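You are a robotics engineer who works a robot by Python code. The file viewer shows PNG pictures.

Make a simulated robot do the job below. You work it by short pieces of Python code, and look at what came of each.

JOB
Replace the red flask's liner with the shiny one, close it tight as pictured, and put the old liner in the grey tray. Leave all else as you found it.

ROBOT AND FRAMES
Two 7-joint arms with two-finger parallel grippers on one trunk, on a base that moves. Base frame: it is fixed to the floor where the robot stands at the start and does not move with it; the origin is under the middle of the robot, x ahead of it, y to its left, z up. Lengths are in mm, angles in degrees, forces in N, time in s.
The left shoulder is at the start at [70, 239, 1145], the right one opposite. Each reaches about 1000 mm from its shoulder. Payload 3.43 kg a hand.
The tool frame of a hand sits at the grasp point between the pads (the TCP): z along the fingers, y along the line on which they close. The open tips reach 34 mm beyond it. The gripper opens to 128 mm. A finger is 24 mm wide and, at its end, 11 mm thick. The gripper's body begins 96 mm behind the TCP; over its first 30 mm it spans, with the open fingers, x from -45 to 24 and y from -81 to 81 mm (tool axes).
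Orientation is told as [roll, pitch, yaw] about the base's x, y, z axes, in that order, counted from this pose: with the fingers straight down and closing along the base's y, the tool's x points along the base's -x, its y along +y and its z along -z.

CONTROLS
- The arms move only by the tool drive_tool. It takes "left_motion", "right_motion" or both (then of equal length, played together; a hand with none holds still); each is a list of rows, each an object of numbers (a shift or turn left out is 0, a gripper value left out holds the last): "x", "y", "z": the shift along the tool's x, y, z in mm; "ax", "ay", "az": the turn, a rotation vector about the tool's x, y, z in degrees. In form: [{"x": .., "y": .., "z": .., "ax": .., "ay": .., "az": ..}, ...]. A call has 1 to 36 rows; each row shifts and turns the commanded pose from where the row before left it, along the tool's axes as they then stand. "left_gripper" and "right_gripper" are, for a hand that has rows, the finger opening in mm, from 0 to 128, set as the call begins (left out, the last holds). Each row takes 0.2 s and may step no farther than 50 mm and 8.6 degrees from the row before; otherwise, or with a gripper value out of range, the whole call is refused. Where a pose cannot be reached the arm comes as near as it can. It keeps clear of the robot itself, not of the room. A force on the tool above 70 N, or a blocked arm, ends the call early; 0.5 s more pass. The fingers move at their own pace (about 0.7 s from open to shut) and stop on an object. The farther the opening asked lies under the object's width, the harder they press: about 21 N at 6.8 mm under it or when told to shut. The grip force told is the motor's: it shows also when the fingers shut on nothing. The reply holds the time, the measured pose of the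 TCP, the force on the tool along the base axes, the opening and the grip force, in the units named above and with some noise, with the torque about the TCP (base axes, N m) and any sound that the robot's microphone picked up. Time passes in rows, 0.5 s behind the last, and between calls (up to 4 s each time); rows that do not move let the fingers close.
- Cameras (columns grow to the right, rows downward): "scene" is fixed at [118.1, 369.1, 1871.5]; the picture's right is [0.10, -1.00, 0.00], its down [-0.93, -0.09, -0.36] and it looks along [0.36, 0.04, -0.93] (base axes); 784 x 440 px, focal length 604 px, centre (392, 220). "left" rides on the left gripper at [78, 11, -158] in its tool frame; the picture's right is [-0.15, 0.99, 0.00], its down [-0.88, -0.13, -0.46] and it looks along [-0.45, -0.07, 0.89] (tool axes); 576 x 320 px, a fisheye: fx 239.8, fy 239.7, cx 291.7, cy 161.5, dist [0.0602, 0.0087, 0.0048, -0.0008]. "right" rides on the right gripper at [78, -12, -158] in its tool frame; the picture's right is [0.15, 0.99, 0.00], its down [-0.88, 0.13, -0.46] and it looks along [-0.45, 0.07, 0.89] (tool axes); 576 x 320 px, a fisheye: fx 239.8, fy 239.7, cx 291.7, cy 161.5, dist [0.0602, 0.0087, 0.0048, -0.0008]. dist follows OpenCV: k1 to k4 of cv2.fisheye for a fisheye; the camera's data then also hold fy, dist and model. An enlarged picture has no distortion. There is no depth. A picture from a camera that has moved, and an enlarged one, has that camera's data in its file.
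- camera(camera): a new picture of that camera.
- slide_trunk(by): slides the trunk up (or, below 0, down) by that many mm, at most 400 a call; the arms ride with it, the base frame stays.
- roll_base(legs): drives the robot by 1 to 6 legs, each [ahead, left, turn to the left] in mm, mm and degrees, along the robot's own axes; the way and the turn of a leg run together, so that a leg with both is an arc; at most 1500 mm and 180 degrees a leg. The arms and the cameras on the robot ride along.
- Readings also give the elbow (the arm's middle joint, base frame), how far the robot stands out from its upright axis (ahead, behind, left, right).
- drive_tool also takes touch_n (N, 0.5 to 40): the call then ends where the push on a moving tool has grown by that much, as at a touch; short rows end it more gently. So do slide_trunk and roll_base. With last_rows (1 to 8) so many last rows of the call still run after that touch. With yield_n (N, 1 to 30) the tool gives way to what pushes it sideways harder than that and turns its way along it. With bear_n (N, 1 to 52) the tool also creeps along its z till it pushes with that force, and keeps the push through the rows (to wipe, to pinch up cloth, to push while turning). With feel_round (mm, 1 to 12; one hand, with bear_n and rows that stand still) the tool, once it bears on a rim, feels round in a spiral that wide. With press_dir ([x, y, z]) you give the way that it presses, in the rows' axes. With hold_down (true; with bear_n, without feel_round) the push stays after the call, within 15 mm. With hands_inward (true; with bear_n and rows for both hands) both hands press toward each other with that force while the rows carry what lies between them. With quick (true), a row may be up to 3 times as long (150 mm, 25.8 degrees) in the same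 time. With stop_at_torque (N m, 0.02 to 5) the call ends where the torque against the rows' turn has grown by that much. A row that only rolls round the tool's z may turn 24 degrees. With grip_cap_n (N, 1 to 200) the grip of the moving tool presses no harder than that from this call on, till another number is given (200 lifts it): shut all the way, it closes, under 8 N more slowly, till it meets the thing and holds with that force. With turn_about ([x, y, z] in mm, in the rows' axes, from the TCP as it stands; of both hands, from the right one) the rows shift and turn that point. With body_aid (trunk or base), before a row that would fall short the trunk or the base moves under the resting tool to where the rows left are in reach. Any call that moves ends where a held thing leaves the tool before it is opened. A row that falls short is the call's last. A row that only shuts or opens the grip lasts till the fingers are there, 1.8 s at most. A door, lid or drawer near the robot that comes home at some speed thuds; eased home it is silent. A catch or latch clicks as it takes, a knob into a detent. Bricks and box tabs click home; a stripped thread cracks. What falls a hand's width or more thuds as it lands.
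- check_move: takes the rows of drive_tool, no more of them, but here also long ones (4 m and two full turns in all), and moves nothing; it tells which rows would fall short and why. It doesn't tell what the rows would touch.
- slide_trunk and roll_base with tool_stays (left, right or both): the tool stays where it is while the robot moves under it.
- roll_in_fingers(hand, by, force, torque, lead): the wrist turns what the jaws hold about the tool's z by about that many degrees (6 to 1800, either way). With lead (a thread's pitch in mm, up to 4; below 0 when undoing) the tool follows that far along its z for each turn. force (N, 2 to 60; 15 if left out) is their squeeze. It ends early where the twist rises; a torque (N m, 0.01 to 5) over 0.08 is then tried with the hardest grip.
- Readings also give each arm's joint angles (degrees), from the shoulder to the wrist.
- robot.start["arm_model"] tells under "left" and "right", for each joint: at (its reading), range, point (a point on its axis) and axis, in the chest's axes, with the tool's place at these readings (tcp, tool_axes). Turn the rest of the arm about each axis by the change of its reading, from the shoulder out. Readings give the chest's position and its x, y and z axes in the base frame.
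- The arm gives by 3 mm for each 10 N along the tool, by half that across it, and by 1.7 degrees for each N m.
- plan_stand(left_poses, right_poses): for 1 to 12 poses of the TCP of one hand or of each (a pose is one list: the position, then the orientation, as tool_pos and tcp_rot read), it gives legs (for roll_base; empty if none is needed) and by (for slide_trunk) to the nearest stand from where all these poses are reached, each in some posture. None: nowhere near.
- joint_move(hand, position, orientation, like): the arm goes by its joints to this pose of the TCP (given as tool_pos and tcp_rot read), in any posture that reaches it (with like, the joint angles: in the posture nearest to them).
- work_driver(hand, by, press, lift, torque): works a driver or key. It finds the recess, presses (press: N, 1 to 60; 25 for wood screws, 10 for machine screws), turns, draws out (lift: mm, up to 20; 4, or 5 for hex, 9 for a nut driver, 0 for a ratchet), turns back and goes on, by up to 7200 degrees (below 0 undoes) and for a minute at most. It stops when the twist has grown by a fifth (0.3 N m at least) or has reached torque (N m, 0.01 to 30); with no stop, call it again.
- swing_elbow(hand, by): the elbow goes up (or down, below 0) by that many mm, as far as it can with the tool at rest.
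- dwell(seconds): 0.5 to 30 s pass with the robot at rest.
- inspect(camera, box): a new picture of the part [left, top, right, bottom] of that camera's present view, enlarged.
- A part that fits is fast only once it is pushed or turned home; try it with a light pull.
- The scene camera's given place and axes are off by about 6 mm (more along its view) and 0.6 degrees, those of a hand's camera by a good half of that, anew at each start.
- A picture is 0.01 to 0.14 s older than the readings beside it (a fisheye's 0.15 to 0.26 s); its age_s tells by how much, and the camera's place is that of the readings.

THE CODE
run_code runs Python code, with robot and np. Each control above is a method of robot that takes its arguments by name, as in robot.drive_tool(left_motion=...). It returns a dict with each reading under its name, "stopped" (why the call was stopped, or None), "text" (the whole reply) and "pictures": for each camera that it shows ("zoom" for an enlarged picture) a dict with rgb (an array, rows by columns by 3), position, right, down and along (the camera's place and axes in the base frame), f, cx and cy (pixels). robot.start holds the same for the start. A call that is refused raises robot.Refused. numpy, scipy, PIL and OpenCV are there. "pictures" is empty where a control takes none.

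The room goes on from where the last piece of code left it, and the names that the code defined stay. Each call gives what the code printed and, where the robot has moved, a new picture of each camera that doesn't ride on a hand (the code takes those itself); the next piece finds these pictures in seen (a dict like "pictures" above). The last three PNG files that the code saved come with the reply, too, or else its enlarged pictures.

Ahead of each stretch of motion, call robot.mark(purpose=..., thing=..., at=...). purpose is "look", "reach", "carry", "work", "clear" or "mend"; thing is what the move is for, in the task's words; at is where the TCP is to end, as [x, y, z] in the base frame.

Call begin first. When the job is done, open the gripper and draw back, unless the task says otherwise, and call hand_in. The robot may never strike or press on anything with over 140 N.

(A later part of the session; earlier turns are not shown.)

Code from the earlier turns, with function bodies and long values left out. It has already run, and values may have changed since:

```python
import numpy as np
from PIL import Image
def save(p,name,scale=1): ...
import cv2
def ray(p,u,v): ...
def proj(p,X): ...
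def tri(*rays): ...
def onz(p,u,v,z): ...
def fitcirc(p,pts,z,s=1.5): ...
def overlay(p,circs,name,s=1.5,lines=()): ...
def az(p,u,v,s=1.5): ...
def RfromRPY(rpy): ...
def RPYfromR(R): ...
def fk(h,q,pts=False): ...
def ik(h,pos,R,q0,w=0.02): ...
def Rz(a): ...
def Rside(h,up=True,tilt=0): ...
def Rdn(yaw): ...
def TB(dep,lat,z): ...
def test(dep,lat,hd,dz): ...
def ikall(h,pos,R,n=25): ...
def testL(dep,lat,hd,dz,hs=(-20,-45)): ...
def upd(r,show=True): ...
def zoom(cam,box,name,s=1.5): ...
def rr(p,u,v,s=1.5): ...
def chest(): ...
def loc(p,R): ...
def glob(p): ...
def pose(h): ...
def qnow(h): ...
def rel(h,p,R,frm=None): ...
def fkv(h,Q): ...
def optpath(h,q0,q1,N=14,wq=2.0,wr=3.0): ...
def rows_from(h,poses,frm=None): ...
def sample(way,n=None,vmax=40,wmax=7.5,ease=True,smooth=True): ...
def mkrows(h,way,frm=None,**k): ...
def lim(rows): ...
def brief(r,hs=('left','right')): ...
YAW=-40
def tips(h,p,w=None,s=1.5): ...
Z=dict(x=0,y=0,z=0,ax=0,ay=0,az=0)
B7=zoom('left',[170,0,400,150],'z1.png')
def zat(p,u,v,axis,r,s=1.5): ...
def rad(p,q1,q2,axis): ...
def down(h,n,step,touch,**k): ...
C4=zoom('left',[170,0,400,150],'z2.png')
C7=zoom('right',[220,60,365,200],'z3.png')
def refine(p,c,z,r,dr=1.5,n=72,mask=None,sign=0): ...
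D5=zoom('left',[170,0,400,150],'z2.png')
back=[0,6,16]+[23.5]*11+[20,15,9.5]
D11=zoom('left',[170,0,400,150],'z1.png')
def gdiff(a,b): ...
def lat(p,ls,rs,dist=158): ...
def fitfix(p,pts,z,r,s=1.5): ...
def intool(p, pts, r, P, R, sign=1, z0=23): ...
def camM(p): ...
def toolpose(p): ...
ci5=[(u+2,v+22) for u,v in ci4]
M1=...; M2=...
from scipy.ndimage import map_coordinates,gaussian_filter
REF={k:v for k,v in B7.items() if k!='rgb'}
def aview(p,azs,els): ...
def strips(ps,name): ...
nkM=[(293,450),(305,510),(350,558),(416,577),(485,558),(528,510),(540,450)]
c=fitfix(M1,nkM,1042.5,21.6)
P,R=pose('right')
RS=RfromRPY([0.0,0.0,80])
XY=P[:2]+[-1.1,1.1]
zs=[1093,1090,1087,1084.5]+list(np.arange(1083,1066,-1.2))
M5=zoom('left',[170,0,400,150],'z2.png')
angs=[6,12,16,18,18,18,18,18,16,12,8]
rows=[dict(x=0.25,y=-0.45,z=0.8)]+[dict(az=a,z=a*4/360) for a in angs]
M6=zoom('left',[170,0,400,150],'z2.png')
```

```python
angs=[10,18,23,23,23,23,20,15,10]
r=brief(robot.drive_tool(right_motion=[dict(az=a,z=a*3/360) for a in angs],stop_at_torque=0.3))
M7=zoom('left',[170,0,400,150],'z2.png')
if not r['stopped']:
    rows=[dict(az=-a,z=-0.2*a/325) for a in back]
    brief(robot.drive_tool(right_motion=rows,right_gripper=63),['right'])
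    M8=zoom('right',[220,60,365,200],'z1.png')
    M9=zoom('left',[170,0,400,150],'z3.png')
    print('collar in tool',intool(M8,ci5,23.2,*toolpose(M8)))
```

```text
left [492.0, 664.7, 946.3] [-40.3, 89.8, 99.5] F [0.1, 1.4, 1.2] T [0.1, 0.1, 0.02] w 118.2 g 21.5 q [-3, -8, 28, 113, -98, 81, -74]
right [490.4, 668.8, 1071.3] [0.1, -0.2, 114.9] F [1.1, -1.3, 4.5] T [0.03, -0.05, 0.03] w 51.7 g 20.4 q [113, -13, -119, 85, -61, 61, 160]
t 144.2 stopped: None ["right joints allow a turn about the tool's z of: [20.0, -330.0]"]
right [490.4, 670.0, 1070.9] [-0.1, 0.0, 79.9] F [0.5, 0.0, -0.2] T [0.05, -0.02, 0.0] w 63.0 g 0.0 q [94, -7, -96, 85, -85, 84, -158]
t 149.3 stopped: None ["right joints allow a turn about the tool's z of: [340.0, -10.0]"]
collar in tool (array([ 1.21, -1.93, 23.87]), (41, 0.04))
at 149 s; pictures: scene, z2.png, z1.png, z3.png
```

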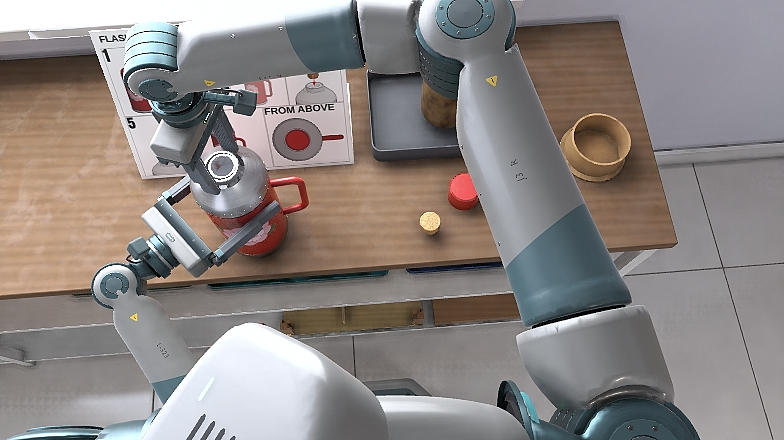

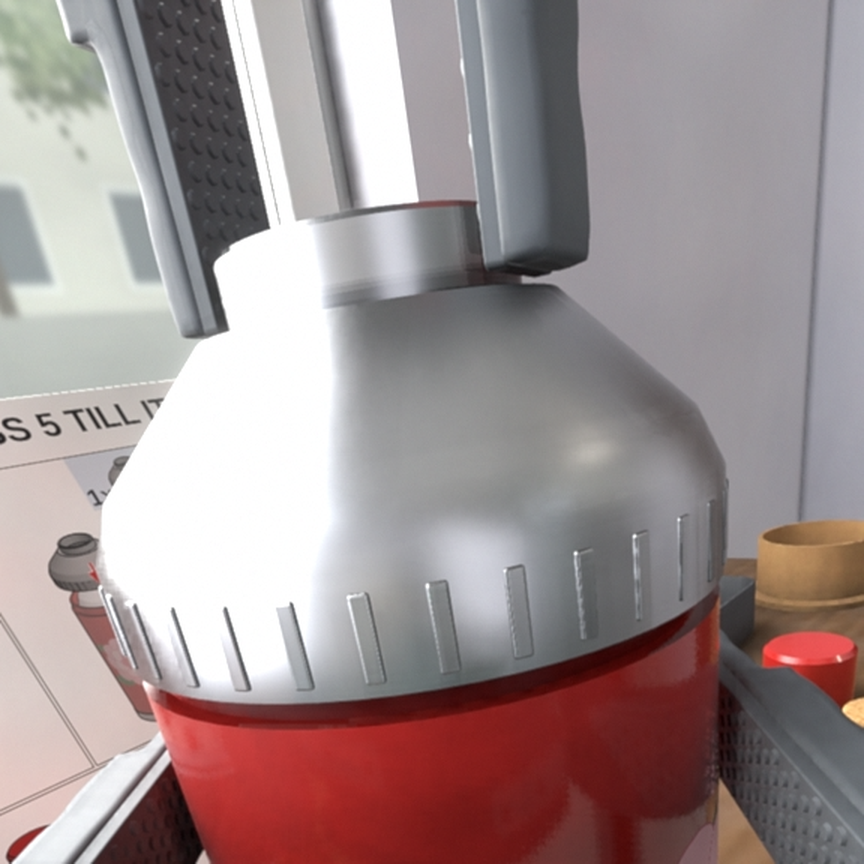

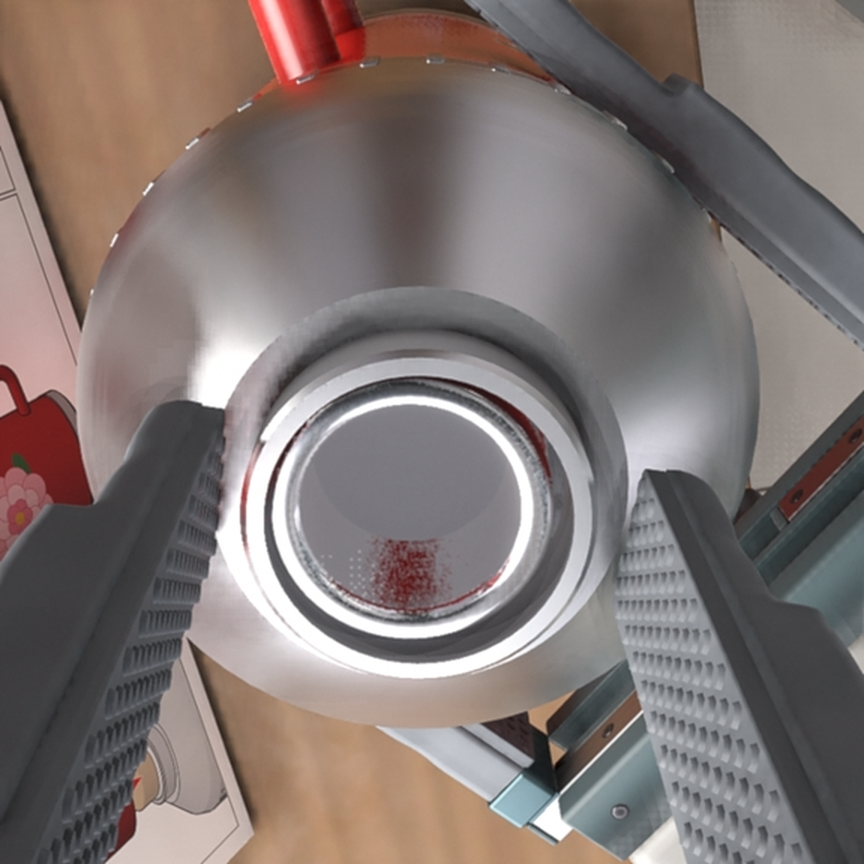

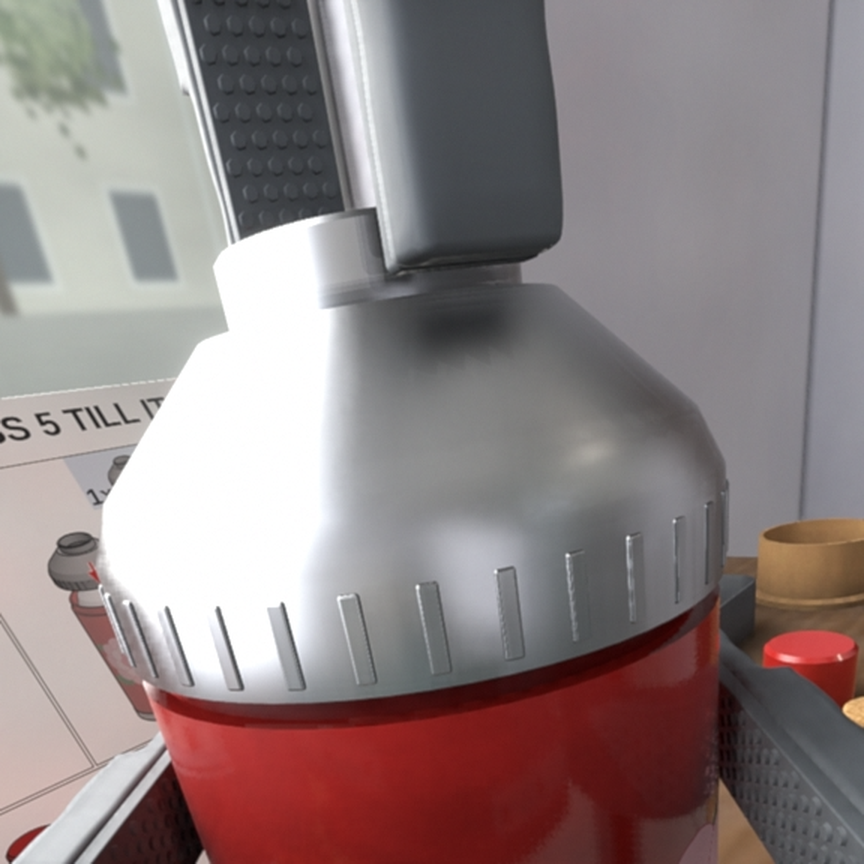

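```python
brief(robot.drive_tool(right_motion=[dict(x=1.0,y=-1.0,z=0.7)],right_gripper=0),['right'])
angs=[8,16,22]+[23]*10+[21,16,12]; print(sum(angs))
r=brief(robot.drive_tool(right_motion=[dict(az=a,z=a*4/360) for a in angs],stop_at_torque=0.25))
M10=zoom('left',[170,0,400,150],'z2.png')
```

```text
right [491.9, 669.2, 1070.4] [-0.2, -0.2, 80.1] F [1.0, 1.6, 2.6] T [0.13, -0.04, 0.0] w 53.0 g 21.1 q [94, -7, -96, 85, -85, 83, -158]
t 150.3 stopped: None ["right joints allow a turn about the tool's z of: [340.0, -10.0]"]
325
left [492.3, 664.7, 946.3] [-11.8, 89.7, 128.0] F [0.1, 1.1, 0.3] T [0.16, 0.16, 0.01] w 118.2 g 20.4 q [-3, -8, 28, 113, -98, 81, -74]
right [491.4, 669.4, 1067.2] [0.0, -0.1, 114.8] F [-2.3, 0.6, 0.8] T [0.11, -0.08, 0.06] w 53.0 g 21.1 q [111, -12, -117, 85, -64, 62, 161]
t 154.1 stopped: None ["right joints allow a turn about the tool's z of: [20.0, -330.0]"]
at 154 s; pictures: scene, z2.png
```

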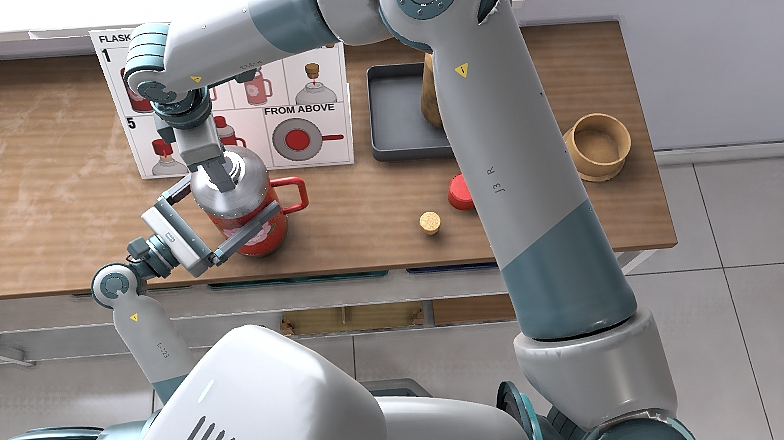

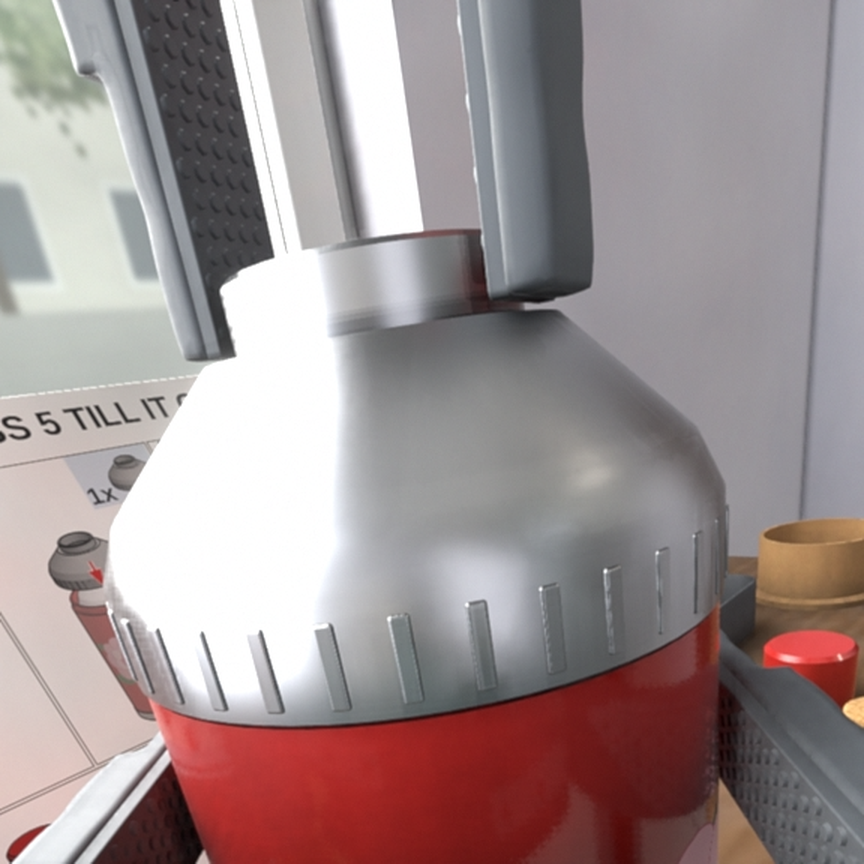

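```python
bk=[0,6,16,23,23,23,23,20,12,4]; print(sum(bk))
brief(robot.drive_tool(right_motion=[dict(az=-a) for a in bk],right_gripper=63),['right'])
M8=zoom('right',[220,60,365,200],'z1.png')
d,q=intool(M8,ci5,23.2,*toolpose(M8)); print('collar in tool',d,q)
brief(robot.drive_tool(right_motion=[dict(x=float(np.clip(d[0]-0.2,-1.5,1.5)),y=float(np.clip(d[1]+0.85,-1.5,1.5)),z=float(np.clip(d[2]-23.5,0,1)))],right_gripper=0))
angs=[6,10,10,8,6]+[4]*25
r=brief(robot.drive_tool(right_motion=[dict(az=a,z=a*4/360) for a in angs],stop_at_torque=0.45))
M11=zoom('left',[170,0,400,150],'z2.png')
strips([B7,M10,M11],'z3.png')
```

```text
150
right [491.0, 667.7, 1066.3] [-0.1, 0.0, -95.0] F [0.4, -0.6, 0.2] T [0.03, 0.02, 0.02] w 62.6 g 0.2 q [100, -8, -104, 85, -78, 76, 16]
t 156.8 stopped: None ["right joints allow a turn about the tool's z of: [170.0, -180.0]"]
collar in tool [ 0.4  -0.87 22.05] (68, 0.04)
left [492.0, 664.7, 946.2] [-42.0, 89.9, 97.7] F [0.3, 0.0, 0.3] T [0.1, 0.03, 0.0] w 118.2 g 20.7 q [-3, -8, 28, 113, -98, 81, -74]
right [491.4, 667.5, 1065.0] [-0.2, 0.1, -95.0] F [0.3, -1.5, 0.1] T [0.02, 0.0, 0.01] w 53.2 g 20.9 q [100, -8, -104, 85, -78, 76, 16]
t 157.8 stopped: None ["right joints allow a turn about the tool's z of: [170.0, -180.0]"]
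left [491.7, 664.9, 946.2] [-45.8, 89.7, 93.5] F [-0.1, 0.5, -0.5] T [0.06, -0.01, 0.07] w 118.2 g 21.1 q [-3, -7, 28, 113, -98, 81, -74]
right [490.5, 668.2, 1065.0] [0.0, 0.0, -179.9] F [0.9, -0.8, 1.0] T [0.02, -0.01, -0.21] w 52.0 g 19.1 q [106, -10, -111, 85, -72, 69, 99]
t 162.8 stopped: stopped in row 17 (right hand): the torque grew by the amount asked; the commanded pose is now the measured one ["right joints allow a turn about the tool's z of: [80.0, -270.0]", 'stopped in row 17 (right hand): the torque grew by the amount asked; the commanded pose is now the measured one']
at 163 s; pictures: scene, z1.png, z2.png, z3.png
```

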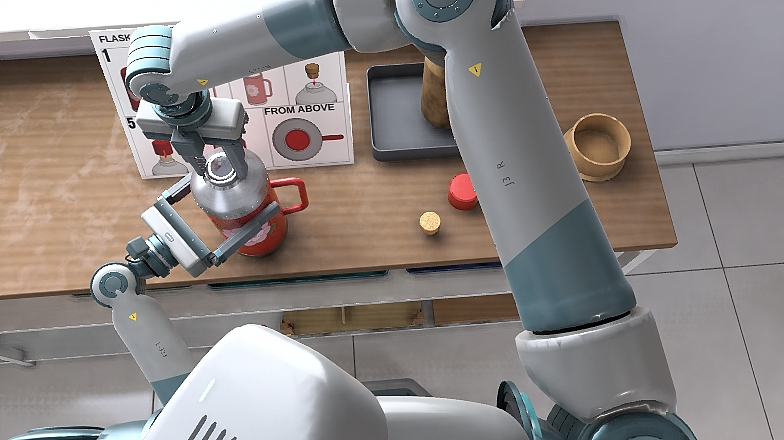

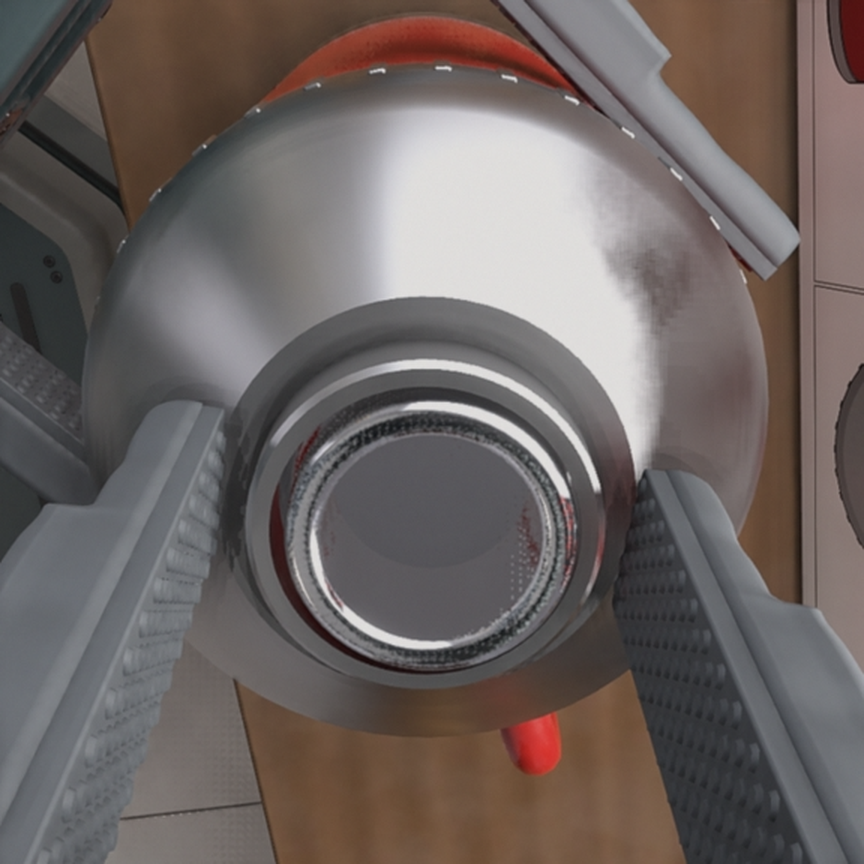

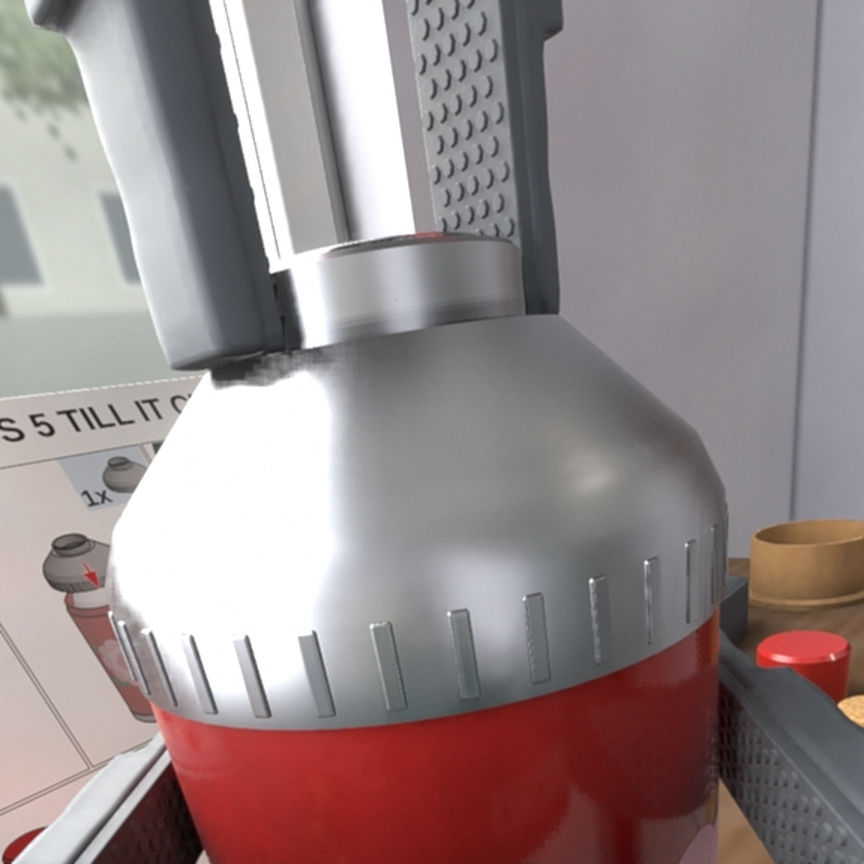

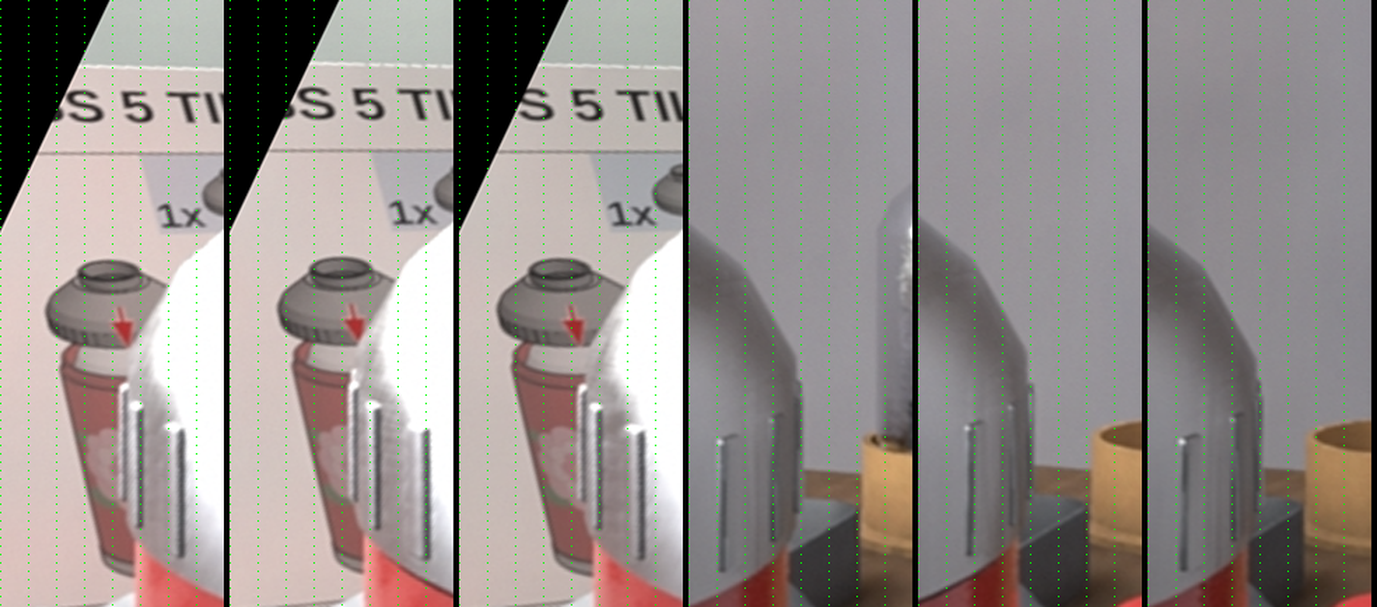

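```python
r=brief(robot.drive_tool(right_motion=[dict(az=1.2)]*3+[Z,Z]))
M12=zoom('left',[170,0,400,150],'z2.png')
def ribpos(p):
    g=p['rgb'].astype(float).mean(2); row=g[430:450,200:400].mean(0); return row
import matplotlib
def ribshift(a,b):
    A=aview(a,np.arange(-22,-50,-0.02),np.arange(-16.5,-20,-0.1)).astype(float).mean((0,2)); B=aview(b,np.arange(-22,-50,-0.02),np.arange(-16.5,-20,-0.1)).astype(float).mean((0,2))
    A=A-gaussian_filter(A,25);B=B-gaussian_filter(B,25); s=np.arange(-150,151); c=[np.dot(A[200:-200],np.roll(B,-k)[200:-200]) for k in s]
    return s[int(np.argmax(c))]*0.02*98/61
print('ribs vs first',ribshift(B7,M11),ribshift(B7,M12),'check',ribshift(B7,D5))
```

```text
left [492.0, 665.3, 946.2] [-42.6, 89.8, 95.5] F [-2.9, 1.4, 0.0] T [0.09, 0.03, -0.54] w 118.2 g 20.6 q [-2, -7, 28, 112, -97, 82, -74]
right [490.4, 668.6, 1064.5] [-0.1, 0.0, 177.8] F [-0.3, -0.9, -0.9] T [0.0, -0.02, 0.57] w 51.9 g 19.3 q [106, -10, -111, 85, -71, 69, 101]
t 163.8 stopped: None ["right joints allow a turn about the tool's z of: [80.0, -270.0]"]
Traceback (most recent call last):
  File "code69", line 6, in <module>
    import matplotlib
ModuleNotFoundError: No module named 'matplotlib'
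at 164 s; pictures: scene, z2.png
```

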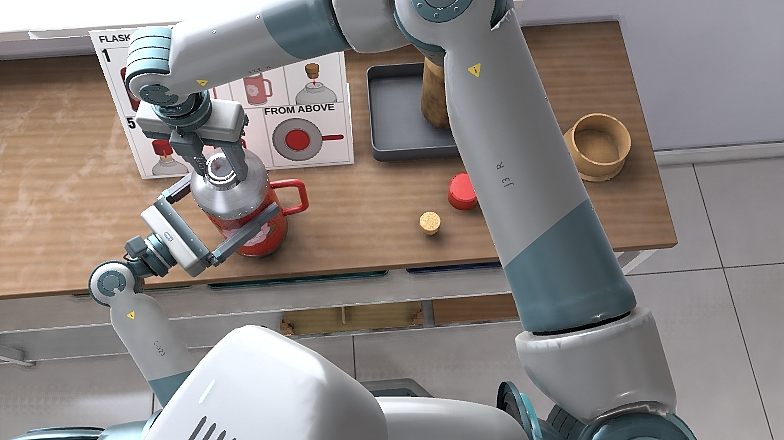

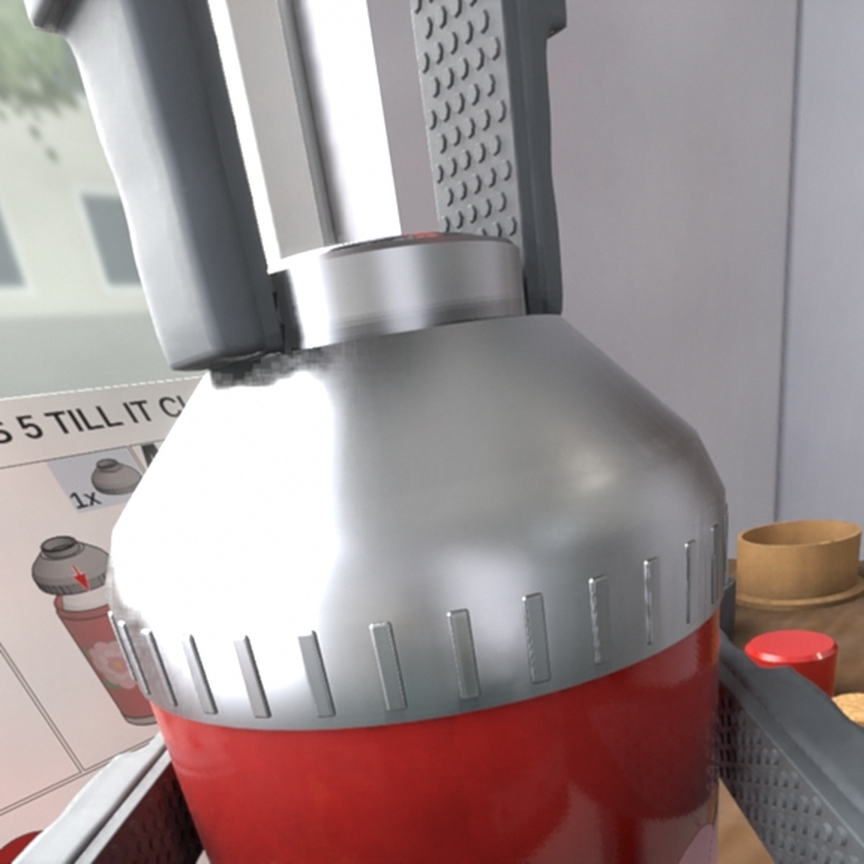

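```python
robot.mark(purpose='clear',thing='shoulder of the red flask',at=[491,668,1066])
brief(robot.drive_tool(right_motion=[dict(az=-1.5,z=-0.5)],right_gripper=68))
N0=zoom('right',[220,60,365,200],'z3.png')
P,R=pose('right')
robot.mark(purpose='reach',thing='cork of the red flask',at=[524,337,834])
CXY=np.array([524.2,337.6])
way=[(P+[0,0,30],Rdn(-176)),(TB(600,530,1108),Rdn(-150)),(TB(590,390,1075),Rdn(-108)),(TB(578,255,960),Rdn(-66)),(np.r_[CXY,858],Rdn(YAW))]
rows=mkrows('right',way,wmax=8); print(lim(rows))
ck=robot.check_move(right_motion=rows)['text']; print(ck)
if 'every row' in ck:
    brief(robot.drive_tool(right_motion=rows,right_gripper=62))
    N1=zoom('right',[220,60,365,200],'z1.png')
    N2=zoom('left',[170,0,400,150],'z2.png')
```

```text
left [491.6, 666.3, 946.7] [-46.3, 89.8, 92.9] F [0.3, 0.2, 0.1] T [0.05, -0.03, -0.07] w 118.2 g 20.7 q [-3, -7, 28, 112, -98, 82, -74]
right [491.0, 668.6, 1064.1] [0.1, 0.0, 178.3] F [0.1, 0.4, 0.9] T [-0.03, 0.01, -0.02] w 68.0 g 0.0 q [106, -10, -111, 85, -71, 69, 100]
t 164.5 stopped: None ["right joints allow a turn about the tool's z of: [80.0, -270.0]"]
(20, np.float64(36.6), np.float64(7.6))
every row is in reach
left [493.1, 665.9, 945.4] [-46.5, 89.7, 92.6] F [-0.1, 1.9, 0.2] T [0.11, -0.03, -0.11] w 118.2 g 20.9 q [-3, -7, 28, 112, -98, 82, -74]
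right [523.9, 336.6, 858.4] [0.2, 0.1, -39.7] F [-0.5, -0.1, 0.2] T [0.03, -0.01, 0.0] w 61.6 g 0.1 q [88, 30, -124, 114, -108, 59, -41]
t 169.5 stopped: None ["right joints allow a turn about the tool's z of: [240.0, -140.0]"]
at 170 s; pictures: scene, z3.png, z1.png, z2.png
```

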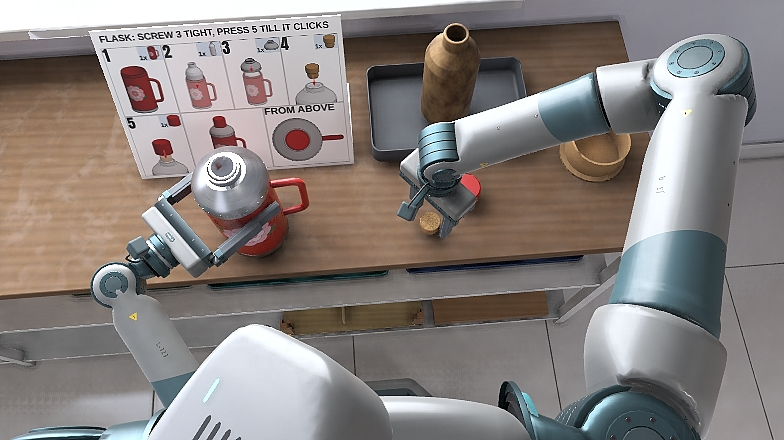

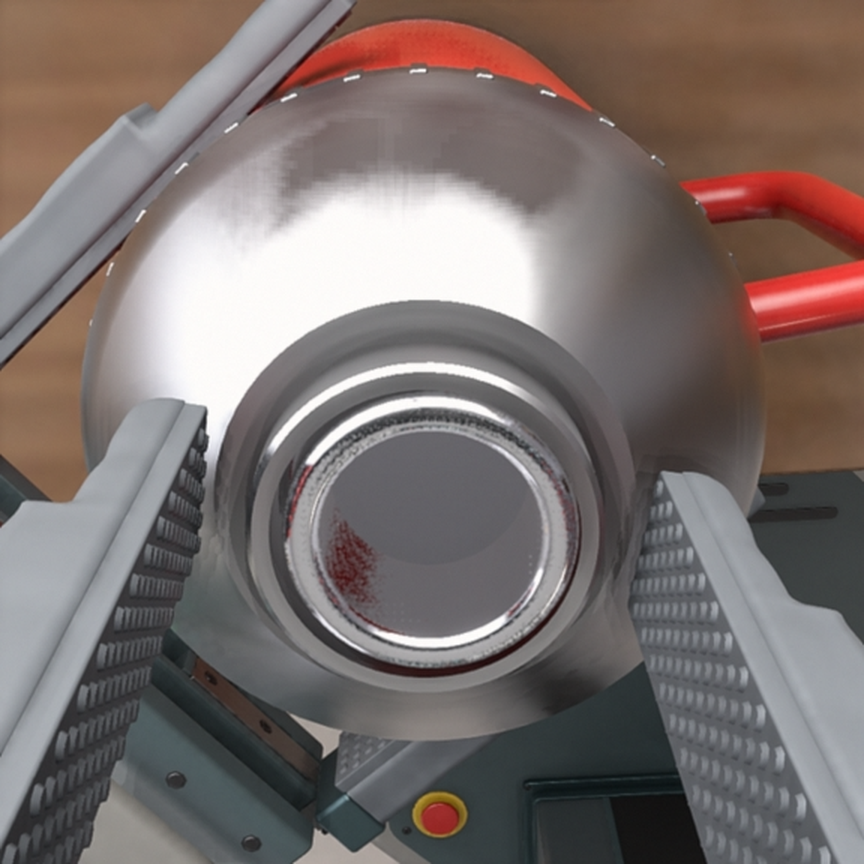

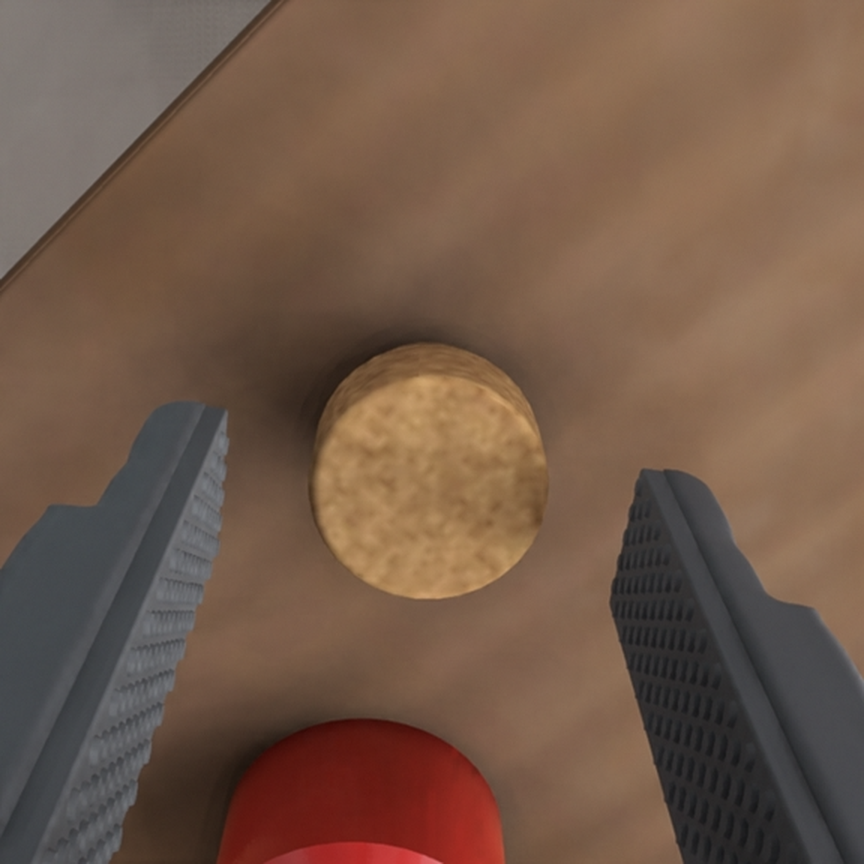

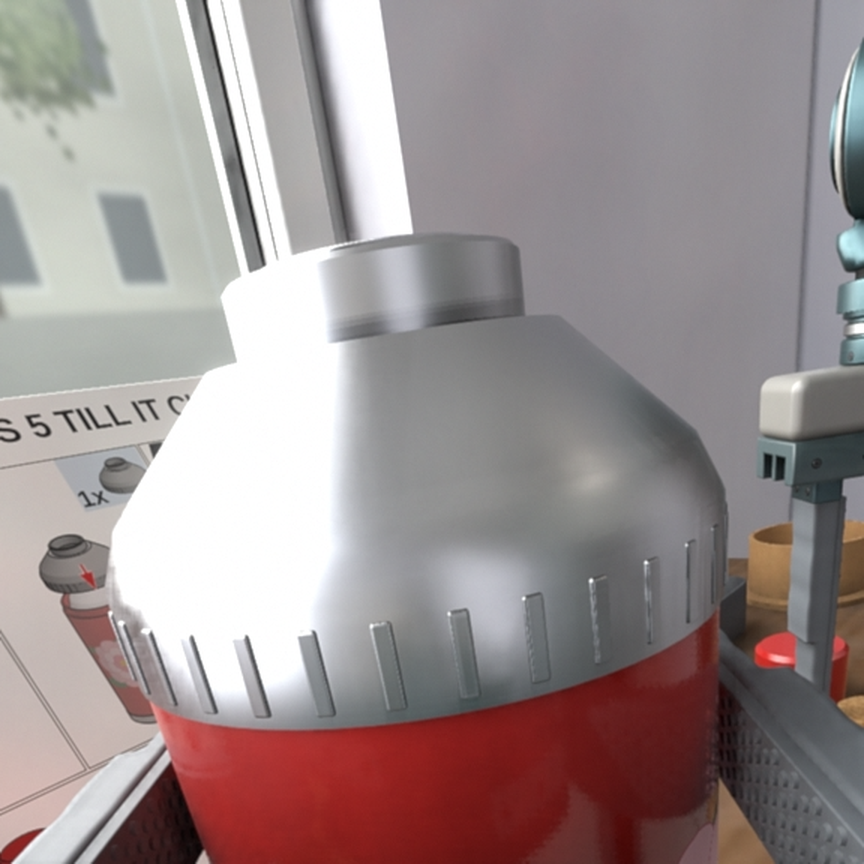

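```python
ckN=[(312,485),(328,428),(370,389),(430,374),(490,389),(532,430),(548,487),(532,543),(490,584),(430,599),(370,583),(328,541)]
ck7=[(294,540),(311,478),(360,436),(426,421),(492,437),(540,480),(557,543),(540,604),(492,649),(426,665),(360,648),(311,602)]
def intool0(p,pts,dz):
    P,R=toolpose(p); c,e=fitcirc(p,pts,P[2]-dz); return R.T@(np.r_[c[:2],P[2]-dz]-P),round(c[2],2)
print('when set',intool0(C7,ck7,15.5)); print('now',intool0(N1,ckN,39.9))
d=intool0(N1,ckN,39.9)[0]
rows=[dict(x=float(d[0]-0.2)*w,y=float(d[1]+0.85)*w,z=20.5*w) for w in (0.3,0.45,0.25)]
brief(robot.drive_tool(right_motion=rows,right_gripper=52),['right'])
brief(robot.drive_tool(right_motion=[Z],right_gripper=0),['right'])
N3=zoom('right',[220,60,365,200],'z1.png')
```

```text
when set (array([ 1.76, -1.07, 15.5 ]), np.float64(19.06))
now (array([ 1.09, -0.29, 39.9 ]), np.float64(19.08))
right [525.4, 339.1, 837.5] [0.2, 0.2, -39.7] F [0.3, 0.0, -0.4] T [0.0, -0.02, 0.06] w 51.9 g 0.1 q [85, 29, -125, 111, -110, 58, -41]
t 170.6 stopped: None ["right joints allow a turn about the tool's z of: [250.0, -140.0]"]
right [525.3, 339.0, 837.5] [0.2, 0.2, -39.7] F [-0.4, -0.4, -0.2] T [0.01, 0.04, -0.01] w 37.4 g 21.3 q [85, 29, -125, 112, -110, 58, -41]
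t 171.1 stopped: None ["right joints allow a turn about the tool's z of: [250.0, -140.0]"]
at 171 s; pictures: scene, z1.png
```

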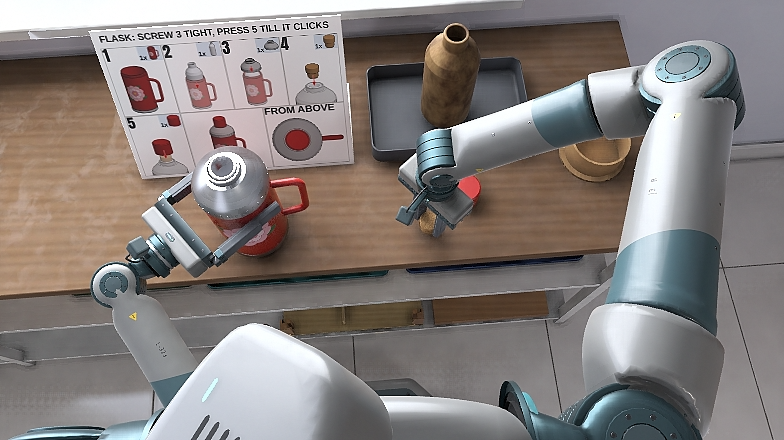

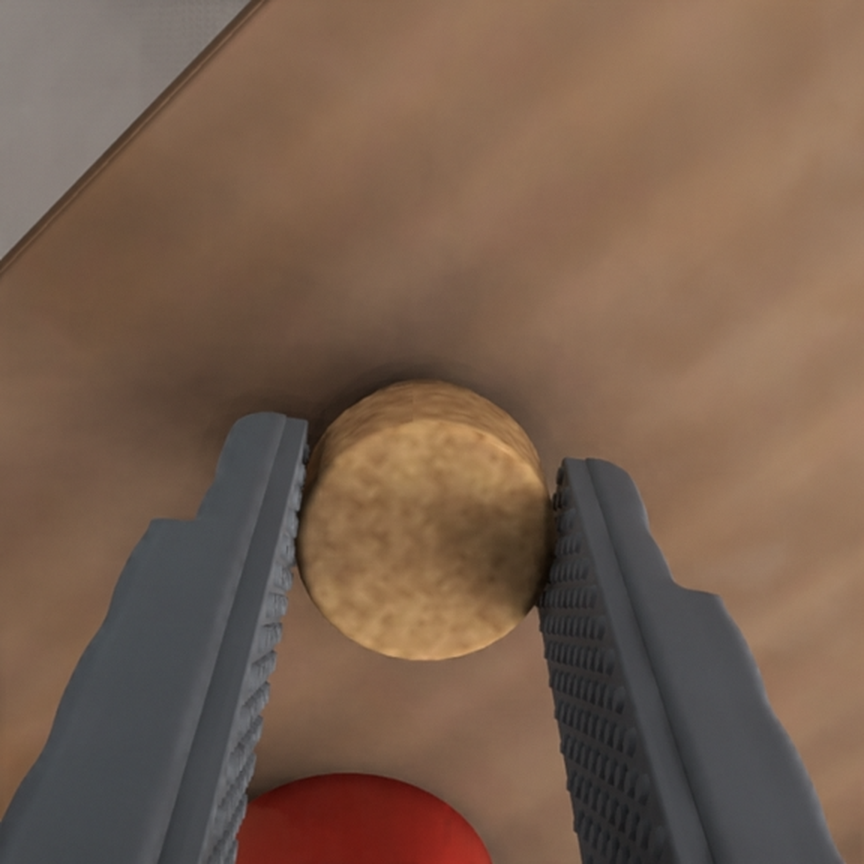

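```python
nk0=[(285,538),(304,468),(358,415),(432,396),(506,416),(560,470),(579,540),(560,606),(506,654),(432,671),(358,653),(304,604)]
cN=fitcirc(N0,nk0,1042.5)[0]; print(cN,toolpose(N0)[0])
P,R=pose('right')
robot.mark(purpose='carry',thing='cork of the red flask',at=[492,667,1081])
MX=np.array([491.8,667.2])
way=[(P+[0,0,50],Rdn(YAW)),(TB(580,300,1020),Rdn(YAW)),(TB(596,470,1128),Rdn(YAW)),(np.r_[MX,1128]+TB(0,-8,0),Rdn(YAW)),(np.r_[MX,1114],Rdn(YAW))]
rows=mkrows('right',way,vmax=38); print(lim(rows))
brief(robot.drive_tool(right_motion=rows))
O1=zoom('right',[220,60,365,200],'z1.png')
O2=zoom('left',[170,0,400,150],'z2.png')
```

```text
[490.92 668.11  22.06] [ 490.9   668.31 1064.74]
(15, np.float64(40.5), np.float64(0.2))
left [493.3, 666.4, 945.4] [-38.5, 89.8, 100.6] F [0.6, -2.4, -0.1] T [0.02, -0.05, 0.0] w 118.2 g 21.0 q [-3, -7, 28, 113, -98, 82, -73]
right [491.8, 669.6, 1113.3] [0.0, -0.3, -40.1] F [0.0, -0.4, -0.5] T [-0.01, 0.04, -0.01] w 37.4 g 21.1 q [106, -8, -103, 84, -73, 77, -41]
t 175.3 stopped: None ["right joints allow a turn about the tool's z of: [210.0, -130.0]"]
at 175 s; pictures: scene, z1.png, z2.png
```

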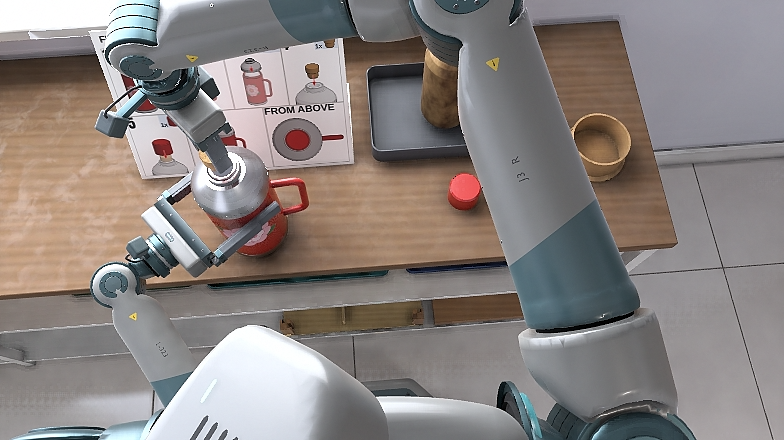

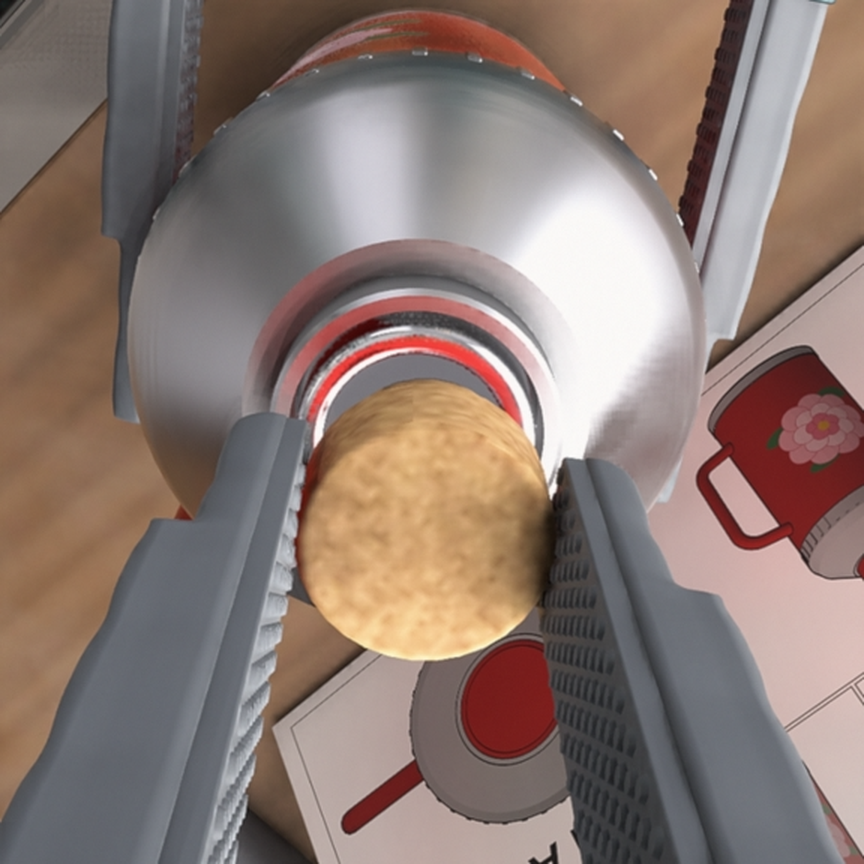

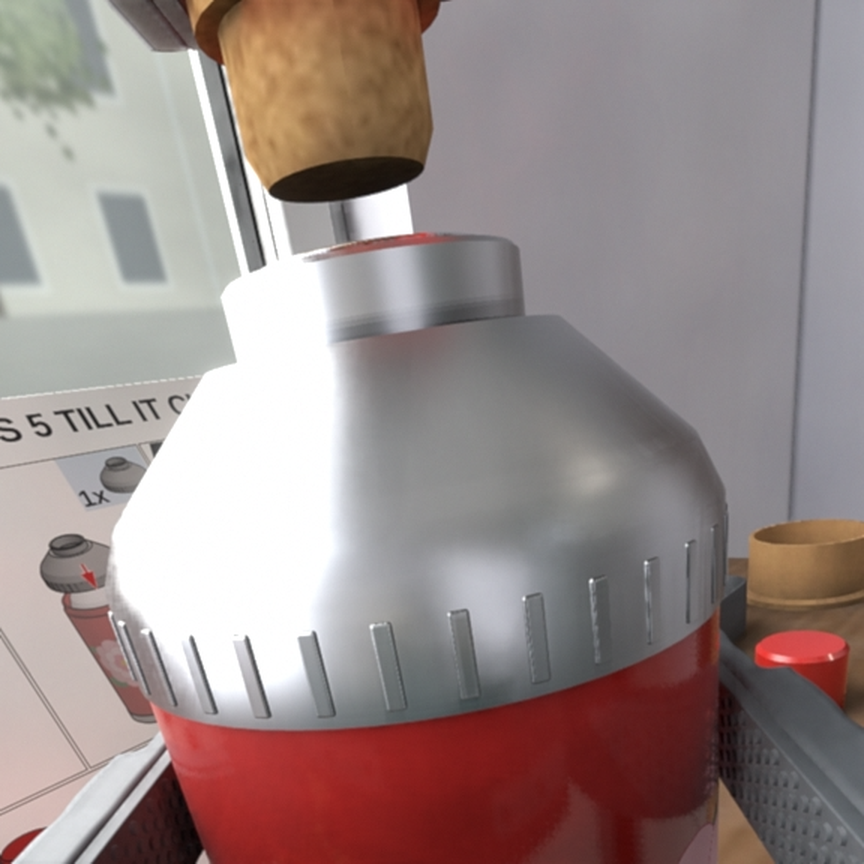

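```python
print('plug',lat(O2,[(236,115)],[(434,125)]),'collar',lat(O2,[(223,300)],[(520,255)]),'plug before',lat(C4,[(247,85)],[(444,100)]))
P,R=toolpose(O1)
mo=[(323,430),(335,395),(370,363),(420,353),(470,366),(505,398),(517,430)]
print('mouth',intool0(O1,mo,P[2]-1042))
lgO=[(243,410),(265,335),(325,265),(418,240),(505,265),(565,335)]
print('ledge',intool0(O1,lgO,P[2]-1031))
ck3=[(298,538),(315,476),(362,434),(426,419),(490,435),(538,478),(554,540),(538,600),(490,644),(426,660),(362,643),(315,598)]
print('cork',intool0(O1,ck3,19.2))
# neck relative to collar, from the picture after tightening
print('collar N0',fitcirc(N0,[(265,540),(285,465),(345,408),(425,388),(505,408),(565,465),(586,542),(565,615),(505,670),(425,691),(345,669),(285,612)],1042.5))
```

```text
plug (np.float64(-35.49), np.float64(5.83)) collar (np.float64(-35.99), np.float64(9.75)) plug before (np.float64(-35.68), np.float64(5.72))
mouth (array([-2.63, -1.66, 69.54]), np.float64(17.93))
ledge (array([ 0.37, -3.15, 80.53]), np.float64(31.64))
cork (array([ 0.72, -0.83, 19.2 ]), np.float64(19.05))
collar N0 (array([489.84, 668.96,  24.22]), np.float64(0.44765554531958074))
at 175 s; pictures: none, as the robot has not moved
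```

```python
robot.mark(purpose='work',thing='cork of the red flask (press in)',at=[492,667,1081])
rows=[dict(x=-0.8,y=-1.1,z=2.5),dict(x=-0.4,y=-0.5,z=3.5)]+[dict(z=3)]*7+[dict(z=1.5)]*10
r=brief(robot.drive_tool(right_motion=rows,touch_n=12))
O3=zoom('left',[170,0,400,150],'z2.png')
```

```text
left [493.3, 666.4, 945.4] [-37.8, 89.9, 101.3] F [1.1, -2.0, 0.2] T [0.09, -0.03, -0.01] w 118.2 g 20.7 q [-3, -7, 28, 112, -98, 82, -74]
right [491.7, 667.2, 1081.2] [0.0, 0.0, -40.1] F [-0.8, 0.7, 1.1] T [0.12, 0.06, 0.02] w 37.4 g 21.4 q [104, -8, -106, 85, -74, 74, -40]
t 179.4 stopped: stopped in row 18 (right hand): the force on the tool changed by as much as was asked; the commanded pose now lies on the row's line, as far along as the tool got ["right joints allow a turn about the tool's z of: [220.0, -130.0]", "stopped in row 18 (right hand): the force on the tool changed by as much as was asked; the commanded pose now lies on the row's line, as far along as the tool got"]
at 179 s; pictures: scene, z2.png
```

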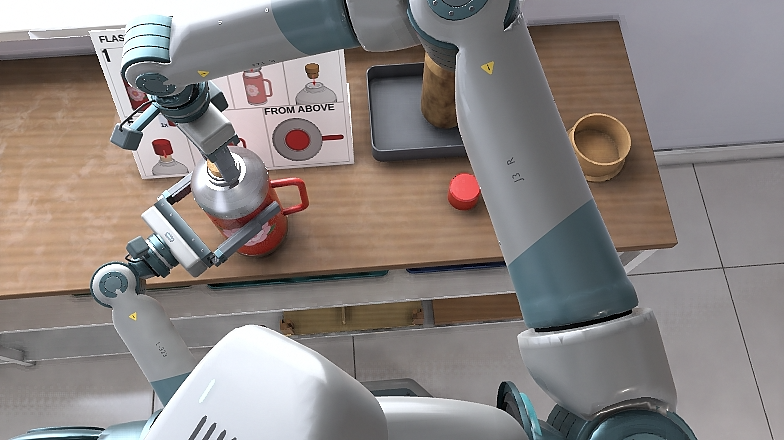

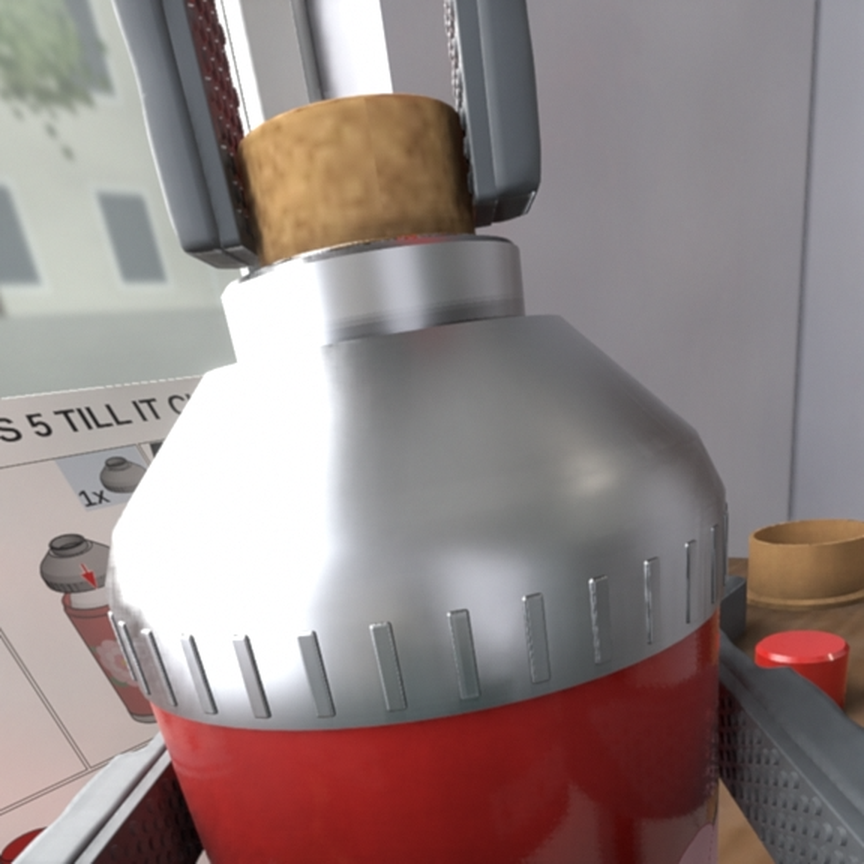

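```python
robot.mark(purpose='clear',thing='cork of the red flask',at=[492,667,1081])
brief(robot.drive_tool(right_motion=[Z],right_gripper=62),['right'])
P,R=pose('right')
robot.mark(purpose='reach',thing='cup of the red flask',at=[598,276,827])
UXY=np.array([597.5,276.5])
way=[(P+[0,0,30],Rdn(YAW)),(TB(606,500,1120),Rdn(YAW)),(TB(630,260,1020),Rdn(YAW)),(np.r_[UXY,910],Rdn(YAW)),(np.r_[UXY,866],Rdn(YAW))]
rows=mkrows('right',way); print(lim(rows))
brief(robot.drive_tool(right_motion=rows,right_gripper=86),['right'])
Q1=zoom('right',[200,60,385,245],'z1.png')
Q2=zoom('left',[170,0,400,150],'z2.png')
```

```text
right [493.2, 666.0, 1081.1] [0.0, 0.0, -40.1] F [-1.0, 0.1, -0.2] T [-0.01, 0.01, -0.02] w 61.8 g 0.1 q [104, -8, -106, 85, -74, 74, -40]
t 180.0 stopped: None ["right joints allow a turn about the tool's z of: [220.0, -130.0]"]
(16, np.float64(46.8), np.float64(0.1))
right [597.4, 275.4, 867.2] [0.0, -0.1, -40.1] F [-0.4, -0.3, -0.1] T [0.03, -0.01, -0.02] w 85.7 g 0.1 q [90, 37, -123, 105, -101, 58, -58]
t 184.4 stopped: None ["right joints allow a turn about the tool's z of: [240.0, -110.0]"]
at 184 s; pictures: scene, z1.png, z2.png
```

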